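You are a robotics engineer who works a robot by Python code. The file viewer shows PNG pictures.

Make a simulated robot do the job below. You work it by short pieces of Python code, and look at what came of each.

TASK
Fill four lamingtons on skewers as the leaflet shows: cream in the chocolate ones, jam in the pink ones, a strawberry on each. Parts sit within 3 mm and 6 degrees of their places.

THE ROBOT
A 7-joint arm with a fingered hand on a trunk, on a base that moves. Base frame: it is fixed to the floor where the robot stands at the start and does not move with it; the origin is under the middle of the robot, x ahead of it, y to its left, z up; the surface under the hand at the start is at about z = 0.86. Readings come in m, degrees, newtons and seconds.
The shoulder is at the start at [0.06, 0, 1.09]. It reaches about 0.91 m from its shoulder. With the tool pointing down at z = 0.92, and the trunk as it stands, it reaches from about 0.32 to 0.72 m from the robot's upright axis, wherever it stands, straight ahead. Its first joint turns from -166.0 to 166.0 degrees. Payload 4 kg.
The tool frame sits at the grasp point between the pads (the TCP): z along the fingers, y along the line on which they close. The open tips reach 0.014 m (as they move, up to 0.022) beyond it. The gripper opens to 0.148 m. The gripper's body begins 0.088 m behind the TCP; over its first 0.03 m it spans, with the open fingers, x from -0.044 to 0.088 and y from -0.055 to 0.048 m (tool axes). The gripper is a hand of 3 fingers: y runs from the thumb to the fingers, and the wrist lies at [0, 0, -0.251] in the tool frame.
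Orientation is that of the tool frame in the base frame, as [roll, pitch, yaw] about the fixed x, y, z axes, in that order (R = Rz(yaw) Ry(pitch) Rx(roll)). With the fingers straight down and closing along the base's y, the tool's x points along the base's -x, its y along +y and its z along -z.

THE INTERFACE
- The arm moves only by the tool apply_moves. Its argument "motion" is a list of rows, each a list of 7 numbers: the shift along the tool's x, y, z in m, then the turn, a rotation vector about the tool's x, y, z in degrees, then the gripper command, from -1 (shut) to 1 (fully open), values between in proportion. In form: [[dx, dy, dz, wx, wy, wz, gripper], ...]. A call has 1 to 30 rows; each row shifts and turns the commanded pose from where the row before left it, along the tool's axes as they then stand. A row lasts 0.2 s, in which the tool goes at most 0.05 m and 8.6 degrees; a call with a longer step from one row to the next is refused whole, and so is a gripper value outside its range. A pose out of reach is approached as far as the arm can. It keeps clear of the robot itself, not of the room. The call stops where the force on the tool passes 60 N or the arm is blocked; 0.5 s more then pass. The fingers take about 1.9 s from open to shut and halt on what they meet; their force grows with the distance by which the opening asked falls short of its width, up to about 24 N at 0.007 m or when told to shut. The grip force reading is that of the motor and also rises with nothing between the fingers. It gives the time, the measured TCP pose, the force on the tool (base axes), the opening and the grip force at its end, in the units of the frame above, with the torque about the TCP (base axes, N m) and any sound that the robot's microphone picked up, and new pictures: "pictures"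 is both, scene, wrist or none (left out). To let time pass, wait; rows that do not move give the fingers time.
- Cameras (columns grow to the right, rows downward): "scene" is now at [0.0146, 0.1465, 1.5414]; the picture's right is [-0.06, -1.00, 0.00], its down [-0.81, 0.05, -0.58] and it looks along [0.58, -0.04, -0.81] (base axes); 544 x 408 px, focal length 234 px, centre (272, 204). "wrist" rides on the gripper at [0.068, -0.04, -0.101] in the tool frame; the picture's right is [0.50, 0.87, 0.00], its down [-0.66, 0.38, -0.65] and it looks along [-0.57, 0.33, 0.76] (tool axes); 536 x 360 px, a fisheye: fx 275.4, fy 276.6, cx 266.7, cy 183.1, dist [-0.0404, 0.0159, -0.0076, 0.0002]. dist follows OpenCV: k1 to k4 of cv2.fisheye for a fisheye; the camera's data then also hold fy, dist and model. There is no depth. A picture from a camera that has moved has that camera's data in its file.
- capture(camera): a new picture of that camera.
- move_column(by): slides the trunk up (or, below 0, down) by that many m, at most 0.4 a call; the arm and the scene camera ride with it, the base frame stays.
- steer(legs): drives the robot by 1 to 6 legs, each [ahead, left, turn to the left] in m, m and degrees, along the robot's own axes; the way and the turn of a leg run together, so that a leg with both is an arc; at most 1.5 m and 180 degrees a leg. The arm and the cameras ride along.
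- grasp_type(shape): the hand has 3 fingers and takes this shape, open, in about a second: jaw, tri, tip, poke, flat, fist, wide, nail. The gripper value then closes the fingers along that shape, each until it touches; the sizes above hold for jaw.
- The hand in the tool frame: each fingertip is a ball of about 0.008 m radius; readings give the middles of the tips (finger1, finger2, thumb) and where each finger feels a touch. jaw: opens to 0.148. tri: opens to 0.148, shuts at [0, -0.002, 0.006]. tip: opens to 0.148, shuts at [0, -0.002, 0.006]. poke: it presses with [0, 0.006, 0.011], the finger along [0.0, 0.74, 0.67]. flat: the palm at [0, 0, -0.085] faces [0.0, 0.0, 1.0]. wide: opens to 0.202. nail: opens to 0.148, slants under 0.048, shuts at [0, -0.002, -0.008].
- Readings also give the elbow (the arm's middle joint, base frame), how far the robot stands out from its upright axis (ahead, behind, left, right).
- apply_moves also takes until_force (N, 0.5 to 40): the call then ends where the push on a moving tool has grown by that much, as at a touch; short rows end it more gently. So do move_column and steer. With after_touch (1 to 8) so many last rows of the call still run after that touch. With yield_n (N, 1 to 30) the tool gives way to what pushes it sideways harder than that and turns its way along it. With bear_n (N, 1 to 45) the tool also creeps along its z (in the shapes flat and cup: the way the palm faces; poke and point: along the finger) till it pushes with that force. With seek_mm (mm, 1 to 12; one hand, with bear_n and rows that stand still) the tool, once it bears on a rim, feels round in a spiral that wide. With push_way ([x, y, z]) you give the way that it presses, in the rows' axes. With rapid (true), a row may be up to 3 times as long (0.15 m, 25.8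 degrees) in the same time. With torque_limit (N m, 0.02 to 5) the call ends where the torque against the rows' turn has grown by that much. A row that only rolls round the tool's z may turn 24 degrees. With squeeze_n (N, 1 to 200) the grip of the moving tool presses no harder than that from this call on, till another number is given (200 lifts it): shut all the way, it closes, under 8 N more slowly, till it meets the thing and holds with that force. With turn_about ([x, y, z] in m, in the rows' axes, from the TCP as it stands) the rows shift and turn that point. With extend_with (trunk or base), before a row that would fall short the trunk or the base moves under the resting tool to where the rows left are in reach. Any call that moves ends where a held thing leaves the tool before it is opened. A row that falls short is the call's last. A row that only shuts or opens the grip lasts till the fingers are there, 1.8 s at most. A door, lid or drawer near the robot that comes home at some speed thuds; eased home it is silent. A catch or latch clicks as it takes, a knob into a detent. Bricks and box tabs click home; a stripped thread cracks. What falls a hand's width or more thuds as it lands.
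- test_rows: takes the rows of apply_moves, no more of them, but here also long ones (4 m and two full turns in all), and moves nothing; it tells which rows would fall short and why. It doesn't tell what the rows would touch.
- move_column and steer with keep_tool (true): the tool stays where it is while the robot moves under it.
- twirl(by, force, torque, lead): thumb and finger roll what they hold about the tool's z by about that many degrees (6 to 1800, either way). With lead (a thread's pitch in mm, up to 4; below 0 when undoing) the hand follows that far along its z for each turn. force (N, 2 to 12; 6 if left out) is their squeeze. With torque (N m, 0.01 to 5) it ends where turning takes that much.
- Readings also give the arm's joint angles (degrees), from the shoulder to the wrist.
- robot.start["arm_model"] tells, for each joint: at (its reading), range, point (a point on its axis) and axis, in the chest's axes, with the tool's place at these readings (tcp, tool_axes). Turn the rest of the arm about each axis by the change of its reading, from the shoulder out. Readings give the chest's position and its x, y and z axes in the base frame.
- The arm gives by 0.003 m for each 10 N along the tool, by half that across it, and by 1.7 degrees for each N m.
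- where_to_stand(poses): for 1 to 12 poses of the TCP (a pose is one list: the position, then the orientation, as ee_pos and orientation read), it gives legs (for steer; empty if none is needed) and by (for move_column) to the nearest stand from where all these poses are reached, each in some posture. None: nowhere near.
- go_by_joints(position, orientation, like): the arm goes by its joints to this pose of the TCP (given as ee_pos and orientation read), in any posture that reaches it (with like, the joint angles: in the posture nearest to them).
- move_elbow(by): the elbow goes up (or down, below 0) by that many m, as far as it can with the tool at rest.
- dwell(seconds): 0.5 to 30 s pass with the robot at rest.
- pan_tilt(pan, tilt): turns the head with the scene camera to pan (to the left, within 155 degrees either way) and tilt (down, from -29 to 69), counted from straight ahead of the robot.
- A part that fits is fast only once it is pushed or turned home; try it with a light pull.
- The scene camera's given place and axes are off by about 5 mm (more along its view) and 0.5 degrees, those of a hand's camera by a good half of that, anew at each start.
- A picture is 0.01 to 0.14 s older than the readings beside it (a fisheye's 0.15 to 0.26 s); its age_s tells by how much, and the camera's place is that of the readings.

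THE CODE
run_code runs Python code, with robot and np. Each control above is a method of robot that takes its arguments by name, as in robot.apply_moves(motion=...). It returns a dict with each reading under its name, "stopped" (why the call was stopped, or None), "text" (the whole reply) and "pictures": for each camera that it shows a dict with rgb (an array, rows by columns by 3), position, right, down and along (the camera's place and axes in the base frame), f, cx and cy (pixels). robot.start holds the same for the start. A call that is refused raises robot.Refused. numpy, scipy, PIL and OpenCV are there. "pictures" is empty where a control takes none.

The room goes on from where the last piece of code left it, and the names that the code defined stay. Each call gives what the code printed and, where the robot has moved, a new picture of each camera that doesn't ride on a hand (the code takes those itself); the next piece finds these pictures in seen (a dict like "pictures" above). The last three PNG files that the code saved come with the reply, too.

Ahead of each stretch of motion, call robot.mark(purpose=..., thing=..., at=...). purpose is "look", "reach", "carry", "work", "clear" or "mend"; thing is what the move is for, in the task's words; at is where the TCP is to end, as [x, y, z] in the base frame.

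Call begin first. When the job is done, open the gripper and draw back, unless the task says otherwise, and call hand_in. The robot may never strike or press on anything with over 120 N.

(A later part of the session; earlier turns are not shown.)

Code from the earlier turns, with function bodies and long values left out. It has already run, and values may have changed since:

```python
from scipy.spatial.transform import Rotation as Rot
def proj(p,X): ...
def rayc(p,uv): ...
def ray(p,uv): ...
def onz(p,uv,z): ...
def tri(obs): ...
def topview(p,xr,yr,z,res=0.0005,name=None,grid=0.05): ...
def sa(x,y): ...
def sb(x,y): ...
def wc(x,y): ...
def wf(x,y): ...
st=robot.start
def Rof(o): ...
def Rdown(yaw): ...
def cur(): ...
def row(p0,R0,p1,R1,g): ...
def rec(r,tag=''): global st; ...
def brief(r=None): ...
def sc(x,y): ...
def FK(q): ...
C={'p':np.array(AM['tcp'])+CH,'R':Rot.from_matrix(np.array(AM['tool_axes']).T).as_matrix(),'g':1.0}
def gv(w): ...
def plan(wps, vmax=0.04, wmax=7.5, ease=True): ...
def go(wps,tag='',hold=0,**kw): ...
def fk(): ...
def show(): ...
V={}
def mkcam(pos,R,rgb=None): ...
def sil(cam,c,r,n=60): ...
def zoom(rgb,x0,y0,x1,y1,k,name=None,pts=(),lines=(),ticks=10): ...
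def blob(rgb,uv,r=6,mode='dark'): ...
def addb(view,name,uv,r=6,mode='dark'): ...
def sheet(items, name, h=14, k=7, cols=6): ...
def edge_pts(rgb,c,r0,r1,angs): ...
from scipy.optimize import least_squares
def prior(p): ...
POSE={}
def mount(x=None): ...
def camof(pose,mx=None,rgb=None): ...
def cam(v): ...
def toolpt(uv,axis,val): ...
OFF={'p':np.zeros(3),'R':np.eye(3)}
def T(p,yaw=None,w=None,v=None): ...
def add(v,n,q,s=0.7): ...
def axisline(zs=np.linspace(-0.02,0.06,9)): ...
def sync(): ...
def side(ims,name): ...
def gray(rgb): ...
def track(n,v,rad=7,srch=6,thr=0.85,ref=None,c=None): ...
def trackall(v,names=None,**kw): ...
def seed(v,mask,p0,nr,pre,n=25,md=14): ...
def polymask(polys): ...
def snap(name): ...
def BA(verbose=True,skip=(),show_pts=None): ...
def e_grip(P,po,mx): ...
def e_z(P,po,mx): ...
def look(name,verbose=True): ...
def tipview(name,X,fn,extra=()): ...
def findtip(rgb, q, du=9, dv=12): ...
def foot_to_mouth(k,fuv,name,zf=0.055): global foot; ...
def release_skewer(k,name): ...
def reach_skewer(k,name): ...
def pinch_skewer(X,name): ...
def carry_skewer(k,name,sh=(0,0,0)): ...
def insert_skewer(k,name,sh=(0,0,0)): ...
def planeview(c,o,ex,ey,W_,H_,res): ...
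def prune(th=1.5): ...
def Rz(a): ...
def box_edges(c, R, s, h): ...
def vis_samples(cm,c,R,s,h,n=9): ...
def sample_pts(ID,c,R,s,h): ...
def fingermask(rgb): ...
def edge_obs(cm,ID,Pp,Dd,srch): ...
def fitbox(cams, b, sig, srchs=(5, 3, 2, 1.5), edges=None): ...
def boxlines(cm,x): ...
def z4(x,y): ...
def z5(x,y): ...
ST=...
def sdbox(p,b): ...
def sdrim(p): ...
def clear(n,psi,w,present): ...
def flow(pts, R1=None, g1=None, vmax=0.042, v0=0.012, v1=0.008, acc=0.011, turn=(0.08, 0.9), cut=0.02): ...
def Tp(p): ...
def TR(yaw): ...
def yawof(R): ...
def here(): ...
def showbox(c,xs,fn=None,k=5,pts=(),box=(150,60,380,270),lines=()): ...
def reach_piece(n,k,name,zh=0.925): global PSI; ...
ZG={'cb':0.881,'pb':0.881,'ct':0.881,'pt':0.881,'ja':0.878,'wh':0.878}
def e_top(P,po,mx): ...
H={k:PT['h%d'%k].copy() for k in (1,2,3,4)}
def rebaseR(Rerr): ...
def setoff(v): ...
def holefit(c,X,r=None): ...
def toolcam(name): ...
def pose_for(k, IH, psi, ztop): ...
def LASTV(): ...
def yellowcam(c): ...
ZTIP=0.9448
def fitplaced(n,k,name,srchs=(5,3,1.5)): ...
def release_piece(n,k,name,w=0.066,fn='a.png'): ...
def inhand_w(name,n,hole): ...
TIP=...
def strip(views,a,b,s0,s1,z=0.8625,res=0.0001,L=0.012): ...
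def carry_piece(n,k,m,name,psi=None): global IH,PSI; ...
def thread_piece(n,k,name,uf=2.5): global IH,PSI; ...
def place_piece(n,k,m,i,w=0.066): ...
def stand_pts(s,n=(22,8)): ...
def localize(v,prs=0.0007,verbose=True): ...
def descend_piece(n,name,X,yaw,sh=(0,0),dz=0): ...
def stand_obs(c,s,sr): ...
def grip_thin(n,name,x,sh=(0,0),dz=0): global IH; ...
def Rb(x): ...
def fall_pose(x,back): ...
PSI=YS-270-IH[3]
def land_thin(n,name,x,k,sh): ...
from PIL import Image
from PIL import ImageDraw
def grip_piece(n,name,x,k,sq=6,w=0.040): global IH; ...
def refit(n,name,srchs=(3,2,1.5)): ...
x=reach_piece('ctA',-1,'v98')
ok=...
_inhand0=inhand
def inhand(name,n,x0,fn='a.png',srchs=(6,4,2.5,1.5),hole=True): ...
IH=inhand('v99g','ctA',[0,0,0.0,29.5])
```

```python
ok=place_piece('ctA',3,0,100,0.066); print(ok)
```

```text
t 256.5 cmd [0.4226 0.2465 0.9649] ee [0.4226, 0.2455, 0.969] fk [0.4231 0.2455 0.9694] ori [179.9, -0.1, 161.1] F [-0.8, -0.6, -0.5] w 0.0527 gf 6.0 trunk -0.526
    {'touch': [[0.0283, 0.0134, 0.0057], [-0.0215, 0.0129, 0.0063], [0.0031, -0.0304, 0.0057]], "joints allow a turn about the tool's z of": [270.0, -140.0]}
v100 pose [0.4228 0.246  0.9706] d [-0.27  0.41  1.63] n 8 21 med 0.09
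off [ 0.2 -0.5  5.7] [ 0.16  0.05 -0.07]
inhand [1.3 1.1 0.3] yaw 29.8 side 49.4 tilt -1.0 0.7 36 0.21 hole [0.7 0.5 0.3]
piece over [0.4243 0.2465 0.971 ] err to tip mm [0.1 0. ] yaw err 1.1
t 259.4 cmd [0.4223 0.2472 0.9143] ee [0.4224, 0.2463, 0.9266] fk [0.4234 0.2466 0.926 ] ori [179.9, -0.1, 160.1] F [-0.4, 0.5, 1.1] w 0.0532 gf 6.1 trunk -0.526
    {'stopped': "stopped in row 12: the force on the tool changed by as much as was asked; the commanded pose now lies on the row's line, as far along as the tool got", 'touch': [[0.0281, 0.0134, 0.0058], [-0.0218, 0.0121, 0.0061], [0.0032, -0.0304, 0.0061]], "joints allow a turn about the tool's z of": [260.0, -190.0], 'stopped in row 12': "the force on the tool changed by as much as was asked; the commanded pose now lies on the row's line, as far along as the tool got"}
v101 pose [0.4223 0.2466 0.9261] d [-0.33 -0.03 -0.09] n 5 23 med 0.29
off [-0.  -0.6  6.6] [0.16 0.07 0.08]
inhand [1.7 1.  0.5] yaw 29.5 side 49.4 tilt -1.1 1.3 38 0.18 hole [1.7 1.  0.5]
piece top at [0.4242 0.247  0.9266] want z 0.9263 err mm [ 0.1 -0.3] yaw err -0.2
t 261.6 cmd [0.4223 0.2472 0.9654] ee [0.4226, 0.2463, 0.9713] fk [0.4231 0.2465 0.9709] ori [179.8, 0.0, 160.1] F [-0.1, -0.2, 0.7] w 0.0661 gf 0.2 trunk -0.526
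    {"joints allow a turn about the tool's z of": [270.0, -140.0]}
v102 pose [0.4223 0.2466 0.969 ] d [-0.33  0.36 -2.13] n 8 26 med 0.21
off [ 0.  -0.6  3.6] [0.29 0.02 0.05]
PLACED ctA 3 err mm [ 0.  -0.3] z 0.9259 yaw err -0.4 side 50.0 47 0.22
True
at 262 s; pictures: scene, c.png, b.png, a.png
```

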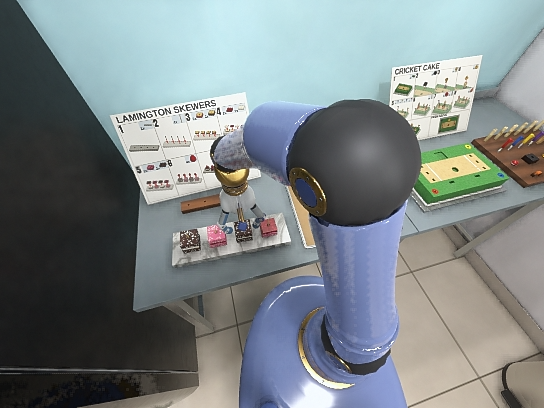

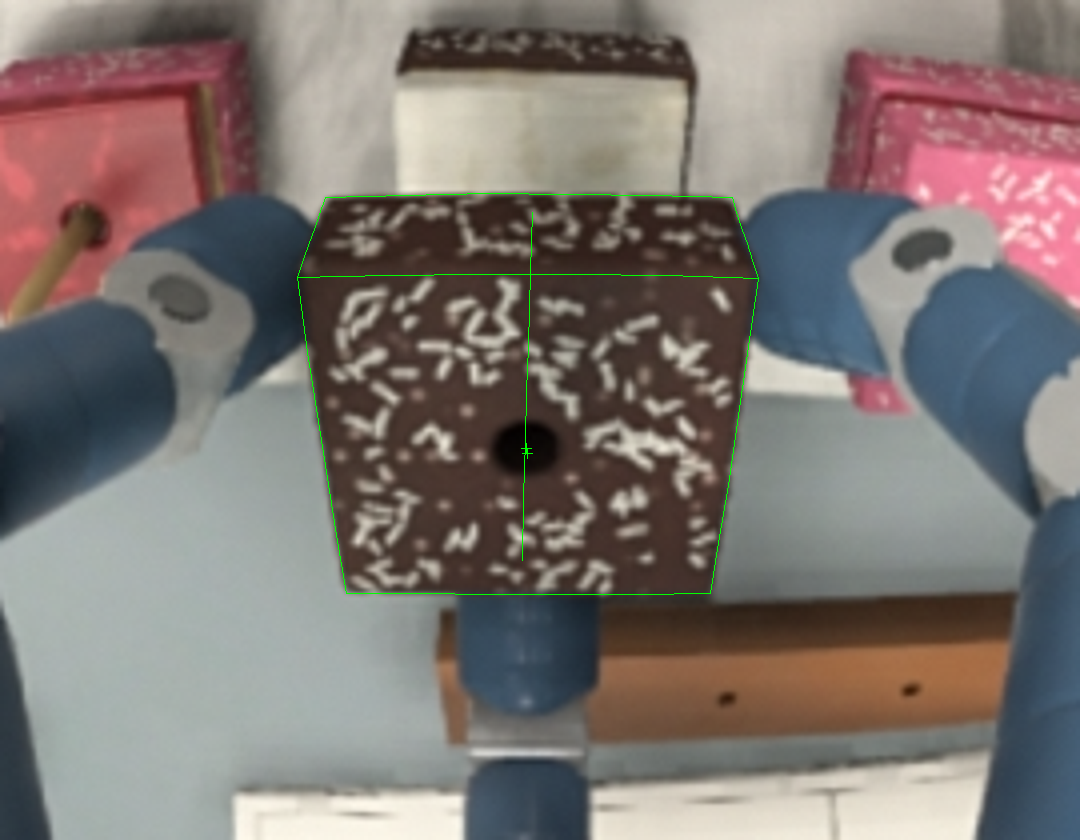

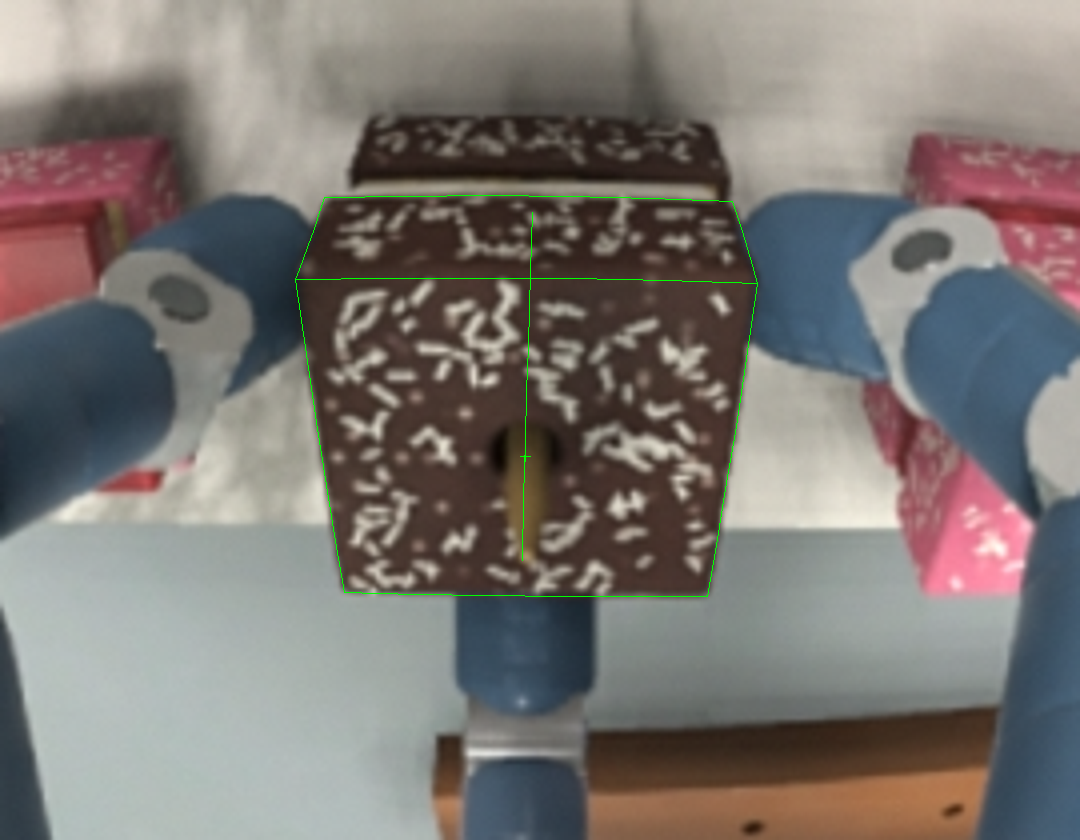

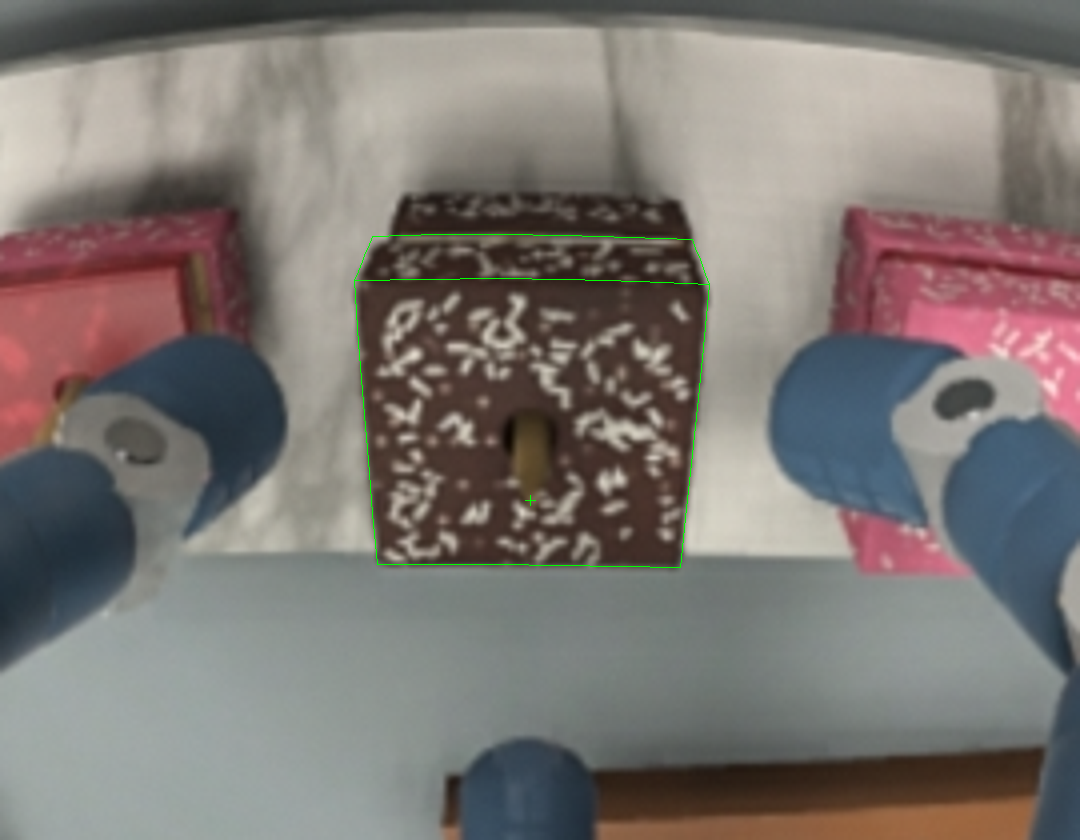

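```python
TIP[3]=onz(cam('v102'),(130+533/4,20+497/4),ZTIP); print(np.round((TIP[3]-H[3])[:2]*1e3,1))
OFF['p'][2]=fk()[0][2]-0.0005-C['p'][2]
x=reach_piece('ptB',0,'v103'); print(st['joint angles'] if 'joint angles' in st else st['text'])
Image.fromarray(V['v103']['rgb']).resize((1072,720),Image.LANCZOS).save('now.png')
```

```text
[-0.4  0.6]
t 264.9 cmd [ 0.452  -0.2085  0.92  ] ee [0.4529, -0.2109, 0.9259] fk [ 0.4547 -0.2096  0.9262] ori [179.9, 0.1, 170.8] F [0.6, -0.8, -0.4] w 0.0661 gf 0.0 trunk -0.526
    {"joints allow a turn about the tool's z of": [340.0, -110.0]}
v103 pose [ 0.4537 -0.2099  0.9253] d [ 0.12 -0.16 -0.71] n 7 0 med 0.15
off [ 1.7 -1.4  5.3] [-0.03 -0.06 -0.  ]
ptB fit [ 0.4507 -0.2102  0.8808 -8.6388  0.0484  0.0161] 62 0.36 hole [ 0.4508 -0.2102  0.8808] shift mm [-1.3 -1.1]
[10.7, 27.0, -30.2, 111.8, 18.6, 45.9, -132.1]
at 265 s; pictures: scene, a.png, now.png
```

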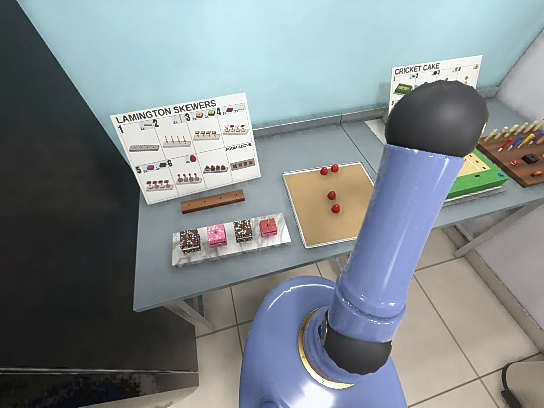

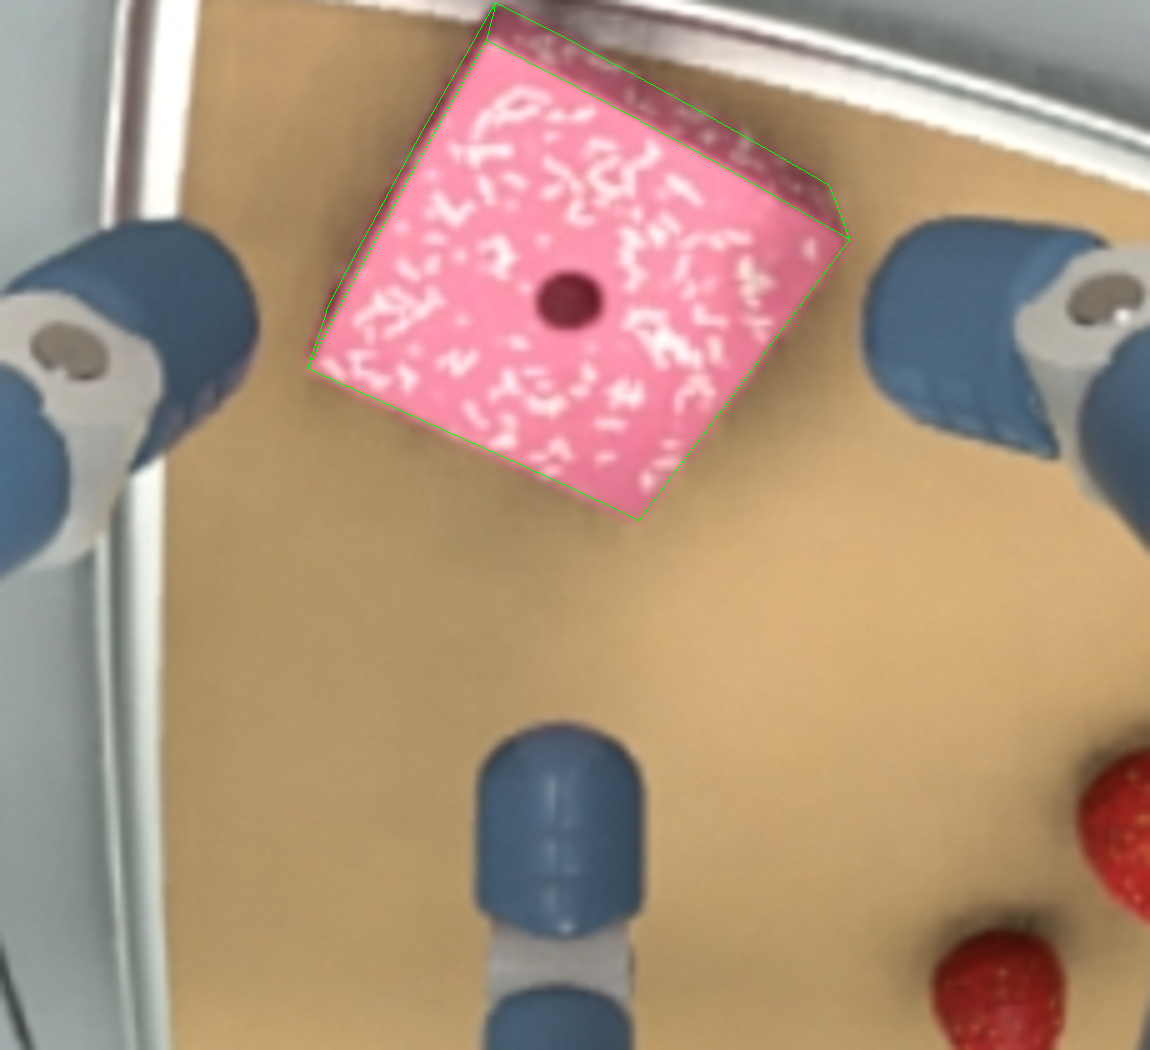

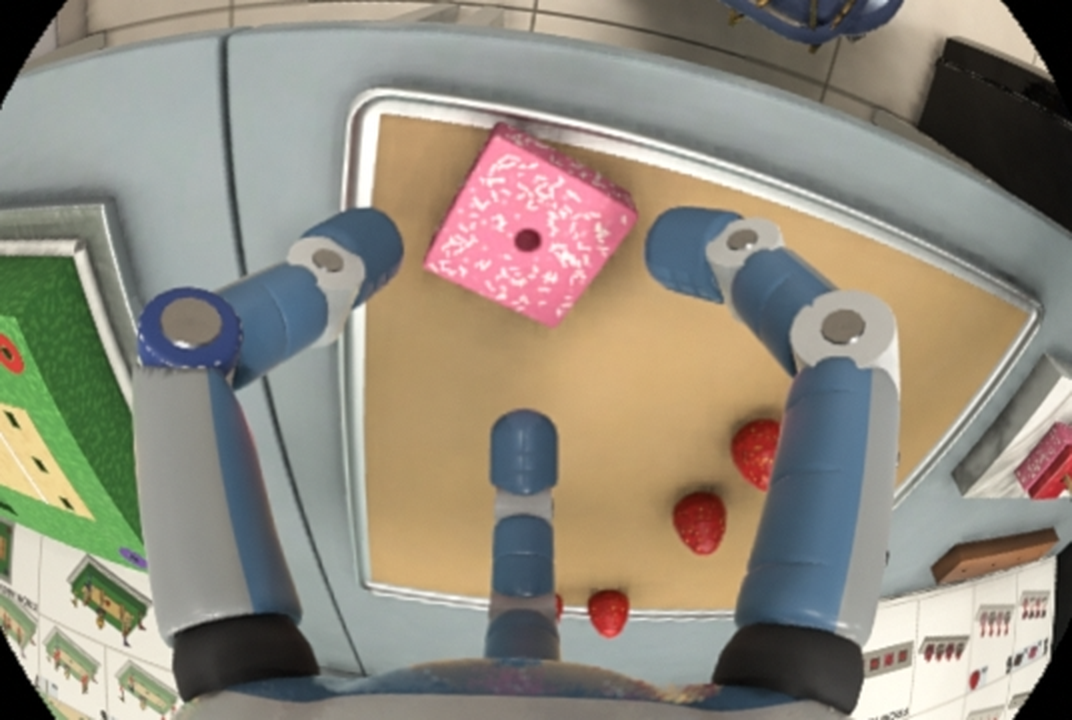

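```python
ZG['pt']=0.8815
ok=grip_piece('ptB','v104',x,0); print(ok,st['touch'],IH)
if ok and max(abs(IH[6]),abs(IH[7]))<2.5 and np.linalg.norm(IH[:2])<0.004:
    ok=place_piece('ptB',4,0,105,0.066); print(ok)
```

```text
t 266.3 cmd [ 0.449  -0.2087  0.8762] ee [0.4502, -0.2103, 0.8834] fk [ 0.451  -0.2104  0.8821] ori [180.0, 0.0, 171.3] F [0.0, 0.3, 0.1] w 0.0661 gf 0.0 trunk -0.526
    {"joints allow a turn about the tool's z of": [340.0, -110.0]}
v104 pose [ 0.4506 -0.2104  0.8833] d [ 0.08 -0.02  0.44] n 5 0 med 0.12
off [ 1.6 -1.7  7.1] [ 0.03 -0.04 -0.08]
hole [260.9755 167.422 ] [ 0.4511 -0.2102  0.8808] in tool [-0.0005  0.0003  0.0025]
t 267.6 cmd [ 0.449  -0.2087  0.8762] ee [0.4503, -0.2102, 0.8835] fk [ 0.4513 -0.2104  0.8828] ori [180.0, 0.1, 171.3] F [0.5, 0.1, -0.5] w 0.0548 gf 6.4 trunk -0.526
    {'mean force': [-0.03, -0.02, -0.15], 'touch': [[0.0256, 0.0169, 0.0046], [-0.0253, 0.016, 0.0044], [0.0004, -0.0258, 0.004]], "joints allow a turn about the tool's z of": [340.0, -110.0]}
inhand [ 0.6 -1.3 -2.2] yaw 0.6 side 48.7 tilt 2.1 -1.6 54 0.28 hole [ 0.9 -1.1 -2.2]
True [[0.0256, 0.0169, 0.0046], [-0.0253, 0.016, 0.0044], [0.0004, -0.0258, 0.004]] [ 0.0006 -0.0013 -0.0022  0.6258  0.0487  0.019   2.0615 -1.5548]
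t 271.2 cmd [0.436  0.1714 0.9639] ee [0.4359, 0.1699, 0.9695] fk [0.4368 0.1697 0.9703] ori [-179.8, -0.3, -170.7] F [0.6, 0.8, -0.3] w 0.0549 gf 5.7 trunk -0.526
    {'touch': [[0.0249, 0.0172, 0.0048], [-0.0255, 0.0161, 0.0048], [-0.0001, -0.0262, 0.0049]], "joints allow a turn about the tool's z of": [310.0, -100.0]}
v105 pose [0.4364 0.1704 0.97  ] d [ 0.14  0.34 -0.28] n 13 19 med 0.07
off [ 0.4 -1.   6.1] [-0.21  0.29  0.16]
inhand [ 1.2 -0.8 -2.1] yaw 0.1 side 49.5 tilt 0.4 -0.4 48 0.2 hole [ 1.  -0.8 -2.1]
piece over [0.4377 0.1698 0.9679] err to tip mm [-0.7  1.3] yaw err -0.4
t 274.4 cmd [0.436  0.1702 0.9163] ee [0.4369, 0.1693, 0.9273] fk [0.4374 0.169  0.9285] ori [-179.9, -0.2, -170.7] F [0.4, 0.9, 0.3] w 0.0552 gf 5.3 trunk -0.526
    {'stopped': "stopped in row 13: the force on the tool changed by as much as was asked; the commanded pose now lies on the row's line, as far along as the tool got", 'touch': [[0.0247, 0.0169, 0.0045], [-0.0254, 0.0169, 0.0056], [0.0, -0.0263, 0.0055]], "joints allow a turn about the tool's z of": [310.0, -100.0], 'stopped in row 13': "the force on the tool changed by as much as was asked; the commanded pose now lies on the row's line, as far along as the tool got"}
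v106 pose [0.4372 0.1693 0.9281] d [0.13 0.07 0.01] n 5 14 med 0.16
off [ 1.1 -0.9  6.5] [-0.15  0.17  0.17]
inhand [ 1.6 -0.5 -1.9] yaw 0.7 side 49.5 tilt 0.8 0.4 49 0.3 hole [ 1.6 -0.5 -1.9]
piece top at [0.4388 0.1691 0.9262] want z 0.9263 err mm [1.1 0.5] yaw err 0.3
t 276.6 cmd [0.436  0.1702 0.9655] ee [0.4339, 0.1682, 0.9724] fk [0.4365 0.169  0.9721] ori [-179.9, -0.2, -170.7] F [0.0, 0.4, 0.1] w 0.0652 gf 0.1 trunk -0.526
    {"joints allow a turn about the tool's z of": [310.0, -90.0]}
v107 pose [0.436  0.1688 0.9708] d [ 0.36  0.28 -1.41] n 13 21 med 0.09
off [-0.1 -1.4  5.4] [-0.14  0.17  0.1 ]
PLACED ptB 4 err mm [ 0.5 -0.3] z 0.9258 yaw err 0.9 side 50.0 59 0.54
True
at 277 s; pictures: scene, c.png, b.png, a.png
```

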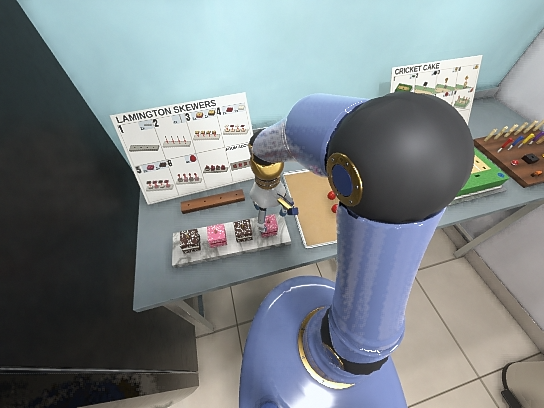

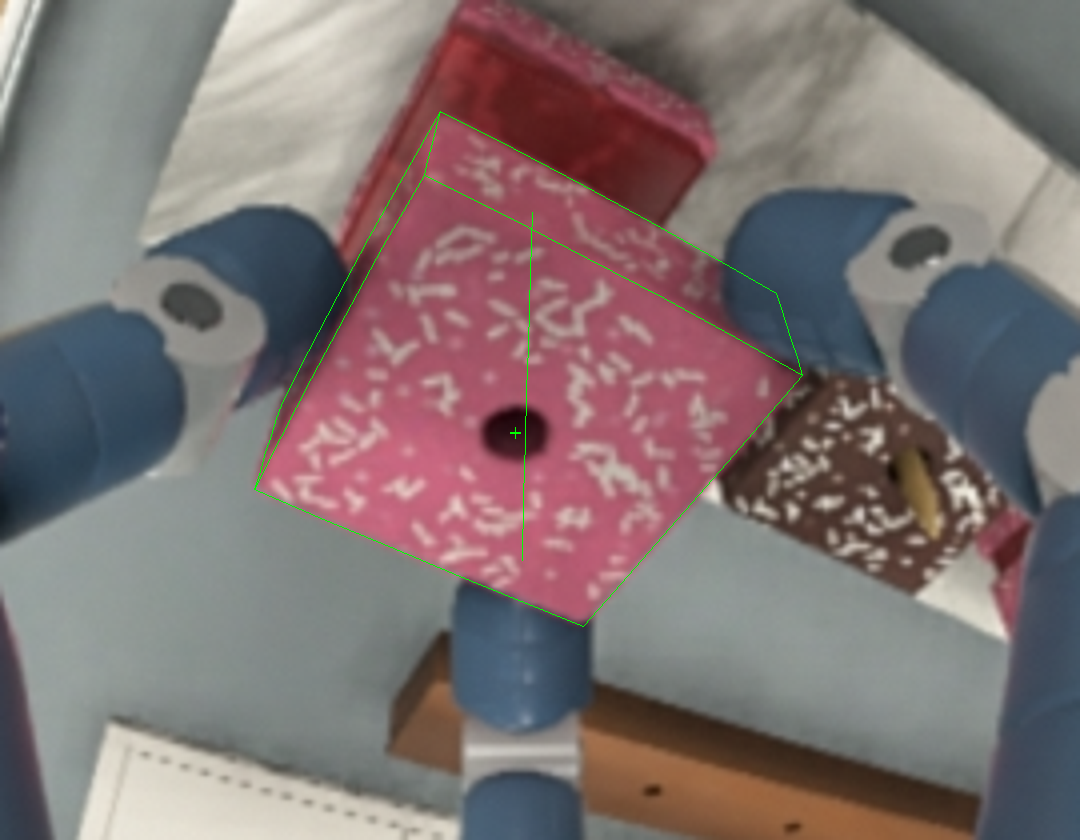

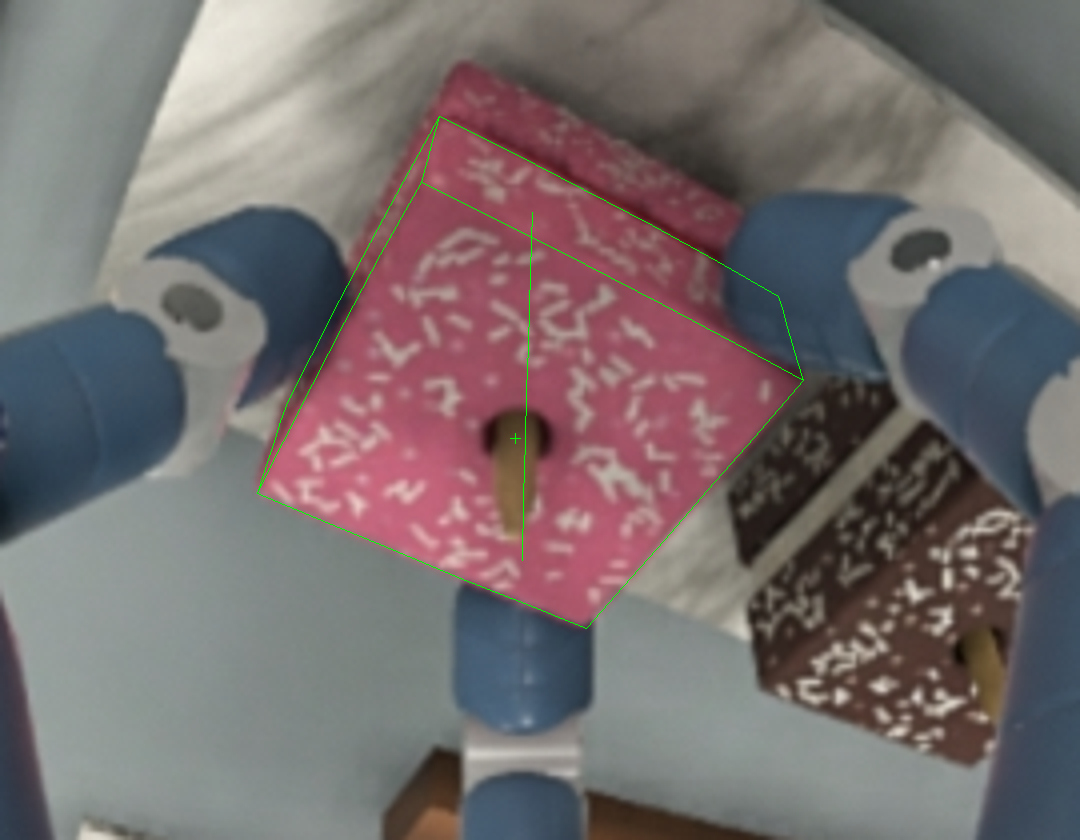

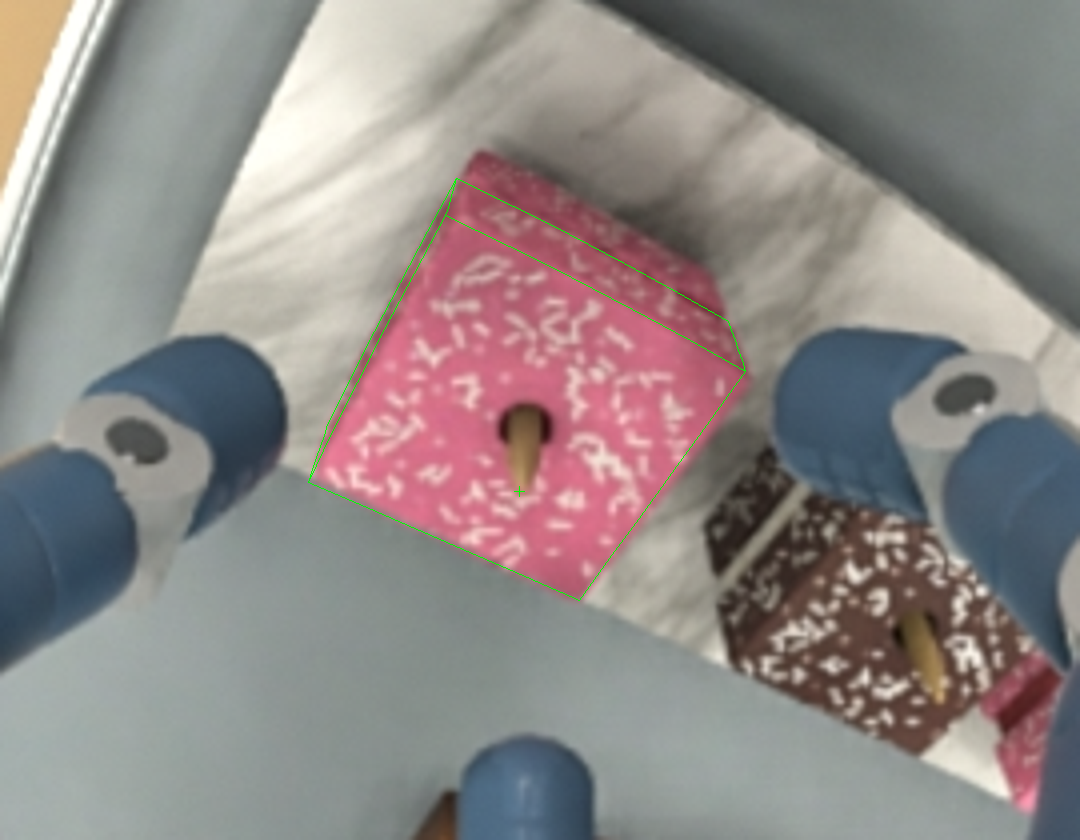

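```python
TIP[4]=onz(cam('v107'),(130+524/4,20+491/4),ZTIP); print(np.round((TIP[4]-H[4])[:2]*1e3,1), np.round((onz(cam('v107'),(130+939/4,20+701/4),ZTIP)-H[3])[:2]*1e3,1))
print(ST)
tiles=[];info=[]
for v in ['v83','v84','v88','v89','v93','v94','v98','v99','v103','v104']:
    cc=cam(v)
    for n in ST:
        P=np.array([*ST[n][:2],0.878]); q=proj(cc,P); d=np.linalg.norm(P-cc['position'])
        if 35<q[0]<500 and 25<q[1]<335 and d<0.24:
            h=int(0.028*275/d); x0,y0=int(q[0])-h,int(q[1])-h
            im=Image.fromarray(cc['rgb']).crop((x0,y0,x0+2*h,y0+2*h)).resize((200,200),Image.BICUBIC); ImageDraw.Draw(im).text((3,3),v+' '+n,fill=(0,0,255)); tiles.append(im); info.append((v,n))
W=Image.new('RGB',(1200,200*((len(tiles)+5)//6)))
for i,m in enumerate(tiles): W.paste(m,((i%6)*200,(i//6)*200))
W.save('a.png'); print(info)
```

```text
[-0.3  0.8] [-0.   1.3]
{'st1': array([ 0.5085, -0.0665]), 'st2': array([ 0.568 , -0.0645]), 'st3': array([ 0.685, -0.057]), 'st4': array([ 0.699, -0.102])}
[('v83', 'st3'), ('v83', 'st4'), ('v84', 'st4'), ('v88', 'st3'), ('v88', 'st4'), ('v89', 'st3'), ('v89', 'st4'), ('v93', 'st1'), ('v94', 'st1'), ('v94', 'st2'), ('v98', 'st3'), ('v98', 'st4'), ('v99', 'st2'), ('v99', 'st3'), ('v99', 'st4')]
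at 277 s; pictures: a.png
```

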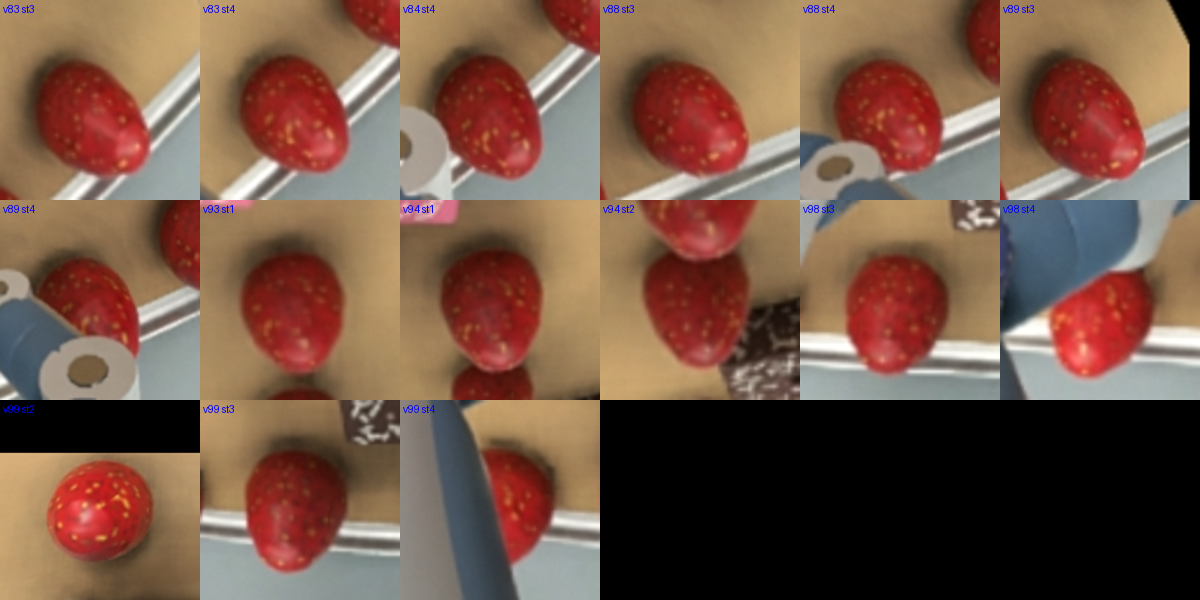

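```python
from scipy.ndimage import map_coordinates, gaussian_filter
from scipy.interpolate import PchipInterpolator
def redness(rgb):
    f=rgb.astype(float)+4; return (f[...,0]-f[...,1])/(f[...,0]+f[...,1])
def st_contour(c,P,thr=0.36,n=72,rmax=0.030):
    q=proj(c,P); d=np.linalg.norm(P-c['position']); Rm=rmax*275/d; red=redness(c['rgb']); f=c['rgb'].astype(float); out=[]
    chroma=f[...,0]-f[...,1]
    for a in np.linspace(0,2*np.pi,n,endpoint=False):
        s=np.arange(0.3*Rm,Rm,0.2); u=q[0]+s*np.cos(a); v=q[1]+s*np.sin(a)
        if u.min()<1 or u.max()>534 or v.min()<1 or v.max()>358: continue
        g=map_coordinates(red,[v,u],order=1); i=None
        for j in range(len(s)-14):
            if g[j]>=thr and (g[j+1:j+14]<thr).all(): i=j; break
        if i is None or i<8: continue
        lo,hi=np.median(g[i+7:i+14]),np.median(g[max(0,i-14):i-5])
        if hi-lo<0.25: continue
        # edge at half way of the green channel (sharp), near the crossing
        G=map_coordinates(f[...,1],[v,u],order=1); a0,a1=np.median(G[max(0,i-12):i-6]),np.median(G[i+7:i+13]); mid=(a0+a1)/2
        if a1-a0<25: continue
        js=[j for j in range(max(0,i-7),i+7) if G[j]<=mid<G[j+1]]
        if not js: continue
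        j=js[-1]; ss=s[j]+0.2*(mid-G[j])/(G[j+1]-G[j]); out.append(q+ss*np.array([np.cos(a),np.sin(a)]))
    return np.array(out)
UK=np.array([0,0.08,0.2,0.35,0.5,0.65,0.8,0.92,1.0]); UU=np.linspace(0,1,80)
def st_res(c,uv,base,axis,prof,Hh):
    D=ray(c,uv); D=D/np.linalg.norm(D,axis=1,keepdims=True); o=c['position']-base; zz=UU*Hh; r=PchipInterpolator(UK,prof)(UU)
    t=(zz[None,:]-o@axis)/(D@axis)[:,None]; Pp=o+D[:,None,:]*t[...,None]; rad=np.linalg.norm(Pp-zz[None,:,None]*axis,axis=2)
    return (rad-r).min(1)
ZF=0.8622
use=[('v83','st3'),('v83','st4'),('v84','st4'),('v88','st3'),('v88','st4'),('v89','st3'),('v93','st1'),('v94','st1'),('v98','st3'),('v99','st2'),('v99','st3'),('v98','st2'),('v93','st2'),('v103','st2'),('v82','st1'),('v82','st2'),('v93','st3'),('v103','st4')]
CT=[(v,n,st_contour(cam(v),np.array([*ST[n][:2],0.878]))) for v,n in use]; print([(v,n,len(p)) for v,n,p in CT])
names=list(ST); ez=np.array([0,0,1.])
p0=np.r_[np.concatenate([ST[n][:2] for n in names]),[0.008,0.012,0.0142,0.0143,0.013,0.0112,0.009,0.006,0.002],0.035]
def f(p):
    return np.concatenate([st_res(cam(v),uv,np.r_[p[2*names.index(n):2*names.index(n)+2],ZF],ez,p[8:17],p[17])/0.0003 for v,n,uv in CT if len(uv)]+[(p[8:17]-p0[8:17])/0.002])
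s=least_squares(f,p0,x_scale=1e-3,loss='cauchy'); p=s.x; print(np.round(p[:8].reshape(4,2),4),np.round(p[8:]*1e3,1),np.median(np.abs(s.fun))*0.3)
PROF,SH=p[8:17].copy(),p[17]
for v,n,uv in CT:
    if len(uv)<20: continue
    g=lambda b: st_res(cam(v),uv,np.r_[b,ZF],ez,PROF,SH)/0.0003
    s2=least_squares(g,p[2*names.index(n):2*names.index(n)+2],x_scale=1e-3,loss='cauchy'); print(v,n,np.round(s2.x,4),round(np.median(np.abs(s2.fun))*0.3,2))
STF={n:p[2*i:2*i+2].copy() for i,n in enumerate(names)}
```

```text
[('v83', 'st3', 40), ('v83', 'st4', 53), ('v84', 'st4', 43), ('v88', 'st3', 30), ('v88', 'st4', 50), ('v89', 'st3', 20), ('v93', 'st1', 63), ('v94', 'st1', 53), ('v98', 'st3', 65), ('v99', 'st2', 30), ('v99', 'st3', 53), ('v98', 'st2', 18), ('v93', 'st2', 59), ('v103', 'st2', 48), ('v82', 'st1', 48), ('v82', 'st2', 48), ('v93', 'st3', 59), ('v103', 'st4', 0)]
[[ 0.5135 -0.0683]
 [ 0.5715 -0.0657]
 [ 0.6914 -0.0597]
 [ 0.7043 -0.1049]] [ 8.6 12.1 14.2 14.3 13.2 11.9  9.1  6.9  4.2 32.1] 0.26969897693336287
v83 st3 [ 0.6903 -0.0606] 0.19
v83 st4 [ 0.704  -0.1049] 0.15
v84 st4 [ 0.7046 -0.1058] 0.14
v88 st3 [ 0.6909 -0.0598] 0.33
v88 st4 [ 0.7044 -0.1046] 0.3
v89 st3 [ 0.6915 -0.0599] 0.2
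v93 st1 [ 0.5138 -0.0683] 0.13
v94 st1 [ 0.5131 -0.0683] 0.14
v98 st3 [ 0.6919 -0.0591] 0.16
v99 st2 [ 0.5712 -0.0654] 0.33
v99 st3 [ 0.6913 -0.0598] 0.11
v93 st2 [ 0.5719 -0.0656] 0.12
v103 st2 [ 0.5703 -0.0675] 0.23
v82 st1 [ 0.5135 -0.0684] 0.2
v82 st2 [ 0.5714 -0.0657] 0.21
v93 st3 [ 0.6914 -0.0597] 0.16
at 277 s; pictures: none, as the robot has not moved
```

```python
for n in ST: ST[n]=STF[n].copy()
def st_lines(c,base,axis):
    a=np.linspace(0,2*np.pi,40); e1=np.cross(axis,[0,1,0]); e1/=np.linalg.norm(e1); e2=np.cross(axis,e1)
    return [proj(c,base+axis*u*SH+r*(np.outer(np.cos(a),e1)+np.outer(np.sin(a),e2))) for u,r in zip(UK,PROF)]
def st_fit(c,base,sig=(0.005,0.005,0.0002,0.01,0.01),fn='a.png',t0=(0,0),thr=0.36):
    base=np.array(base,float); x0=np.r_[base,t0]; x=x0.copy(); ax=lambda x: Rot.from_rotvec([x[3],x[4],0],degrees=True).apply(ez)
    for it in range(2):
        uv=st_contour(c,x[:3]+ax(x)*0.015,thr=thr)
        s=least_squares(lambda x: np.r_[(x-x0)/np.array(sig),st_res(c,uv,x[:3],ax(x),PROF,SH)/0.0003],x,x_scale=[1e-3,1e-3,1e-3,1,1],loss='cauchy'); x=s.x
    q=proj(c,x[:3]+ax(x)*0.015); h=70
    if fn: zoom(c['rgb'],int(max(0,q[0]-h)),int(max(0,q[1]-h)),int(q[0]+h),int(q[1]+h),7,fn,pts=list(uv),lines=st_lines(c,x[:3],ax(x))[::2])
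    print('straw',np.round(x[:3]*1e3,1),'tilt',np.round(x[3:],1),len(uv),'res %.2f'%(np.median(np.abs(s.fun[5:]))*0.3)); return x
def fkz(): OFF['p'][2]=fk()[0][2]-0.0005-C['p'][2]
ZGS=0.8812
def reach_straw(n,psi,name,w=0.042,zh=0.925):
    global PSI
    b=ST[n]; PSI=psi; robot.mark(purpose='reach',thing='strawberry',at=[b[0],b[1],ZGS]); fkz()
    h=here(); d=np.append(b[:2]-h[:2],0); L_=np.linalg.norm(d); d/=L_; t=np.array([b[0],b[1],0])
    go(flow([Tp(h+d*L_*0.6+[0,0,0.002]),Tp(t+[0,0,0.958]),Tp(t+[0,0,zh])],TR(PSI),gv(w),cut=0.025,turn=(0.05,0.88)),hold=1,wmax=8.5)
    c=look(name); x=st_fit(c,[*b[:2],ZF]); print('shift',np.round((x[:2]-b[:2])*1e3,1)); return x
x=reach_straw('st1',10,'v108')
Image.fromarray(V['v108']['rgb']).resize((1072,720),Image.LANCZOS).save('now.png')
```

```text
t 278.9 cmd [ 0.5136 -0.0669  0.9189] ee [0.5142, -0.068, 0.9224] fk [ 0.5142 -0.0682  0.9233] ori [-180.0, -0.1, -170.2] F [-0.2, -0.1, 0.2] w 0.0432 gf 0.0 trunk -0.526
    {"joints allow a turn about the tool's z of": [340.0, -110.0]}
v108 pose [ 0.514  -0.0676  0.9238] d [-0.    0.31  0.74] n 1 10 med 0.05
off [ 0.4 -0.8  4.9] [ 0.02  0.09 -0.19]
straw [513.5 -68.5 862.2] tilt [-0.  0.] 68 res 0.20
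shift [-0.  -0.1]
at 279 s; pictures: scene, a.png, now.png
```

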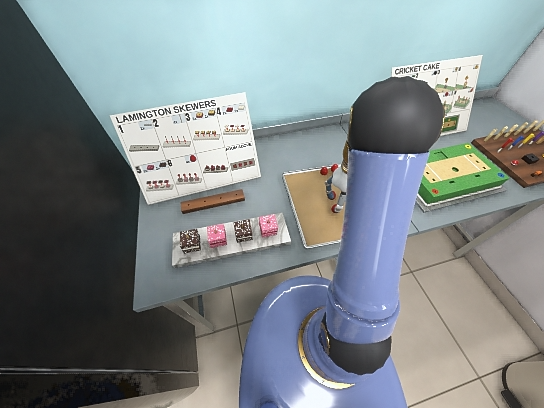

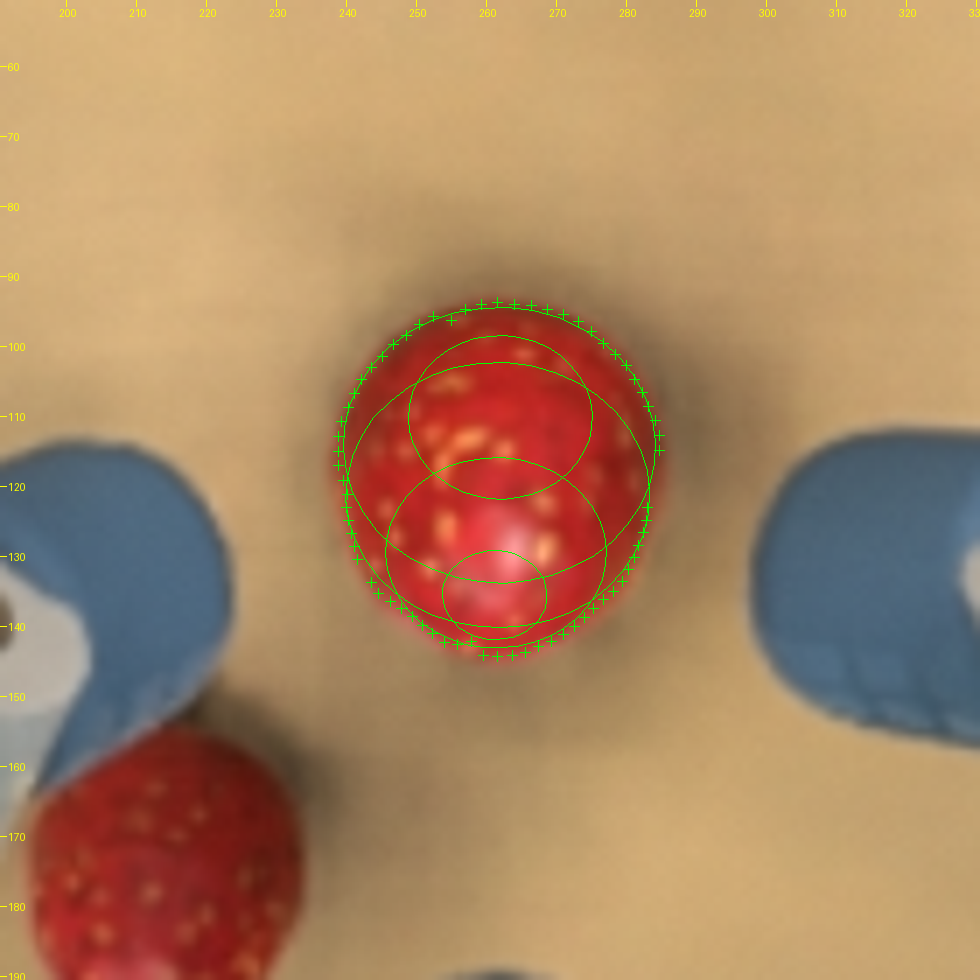

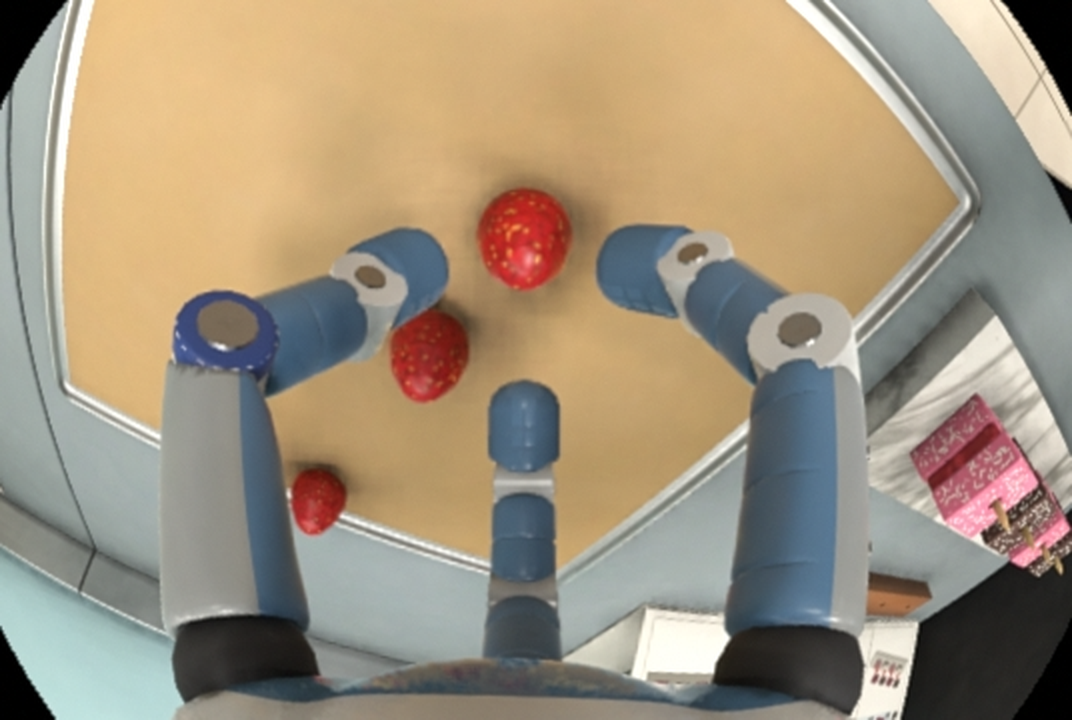

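```python
def descend_straw(n,x,name):
    fkz(); go(flow([Tp([*x[:2],ZGS+0.025]),Tp([*x[:2],ZGS])],TR(PSI),None,vmax=0.018,v0=0.012,v1=0.004,acc=0.006,turn=(0,0.5)),hold=1)
    c=look(name); x2=st_fit(c,[*x[:2],ZF],sig=(0.005,0.005,0.001,0.01,0.01)); po=POSE[name]; e=Rdown(0)@po[1].T@(x2[:3]-po[0]); print('in hand frame mm',np.round(e*1e3,1),'world',np.round((x2[:3]-po[0])*1e3,1)); return x2,e
x2,e=descend_straw('st1',x,'v109'); print(st['text'])
```

```text
t 280.1 cmd [ 0.5131 -0.0677  0.8773] ee [0.5128, -0.0681, 0.8822] fk [ 0.5144 -0.0695  0.8829] ori [-180.0, -0.1, -170.2] F [0.5, 0.1, 1.3] w 0.0432 gf 0.1 trunk -0.526
    {"joints allow a turn about the tool's z of": [340.0, -110.0]}
v109 pose [ 0.5136 -0.0684  0.8831] d [-0.02  0.34  0.46] n 1 9 med 0.17
off [ 0.5 -0.7  5.8] [-0.02  0.04 -0.23]
straw [513.1 -68.4 862.7] tilt [-0. -0.] 54 res 0.15
in hand frame mm [ -0.6   0.1 -20.4] world [ -0.6  -0.  -20.4]
clock: 280.1
ee_pos: [0.5128, -0.0681, 0.8822]
orientation: [-180.0, -0.1, -170.2]
ft_force: [0.5, 0.1, 1.3]
ft_torque: [0.03, 0.02, 0.04]
grip_width: 0.0432
gripper_force: 0.1
shape: jaw
fingertips: [[0.0246, 0.0137, 0.0059], [-0.025, 0.0147, 0.0056], [0.0001, -0.0289, 0.0057]]
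joint angles: [-1.5, 29.9, -19.3, 114.3, 15.3, 38.2, -127.3]
elbow: [0.3063, 0.0312, 1.3663]
joints allow a turn about the tool's z of: [340.0, -110.0]
trunk travel left (down, up): [-0.526, 0.064]
robot x, y, heading: [0.0514, 0.0343, 0.1]
stands out: [0.523, 0.327, 0.328, 0.294]
chest position: [0.0496, 0.0348, 1.0917]
chest axes: [[1.0, 0.0, -0.0002], [0.0, 1.0, 0.0], [0.0002, 0.0, 1.0]]
head pan, tilt: [-3.4, 54.4]
at 280 s; pictures: scene, a.png
```

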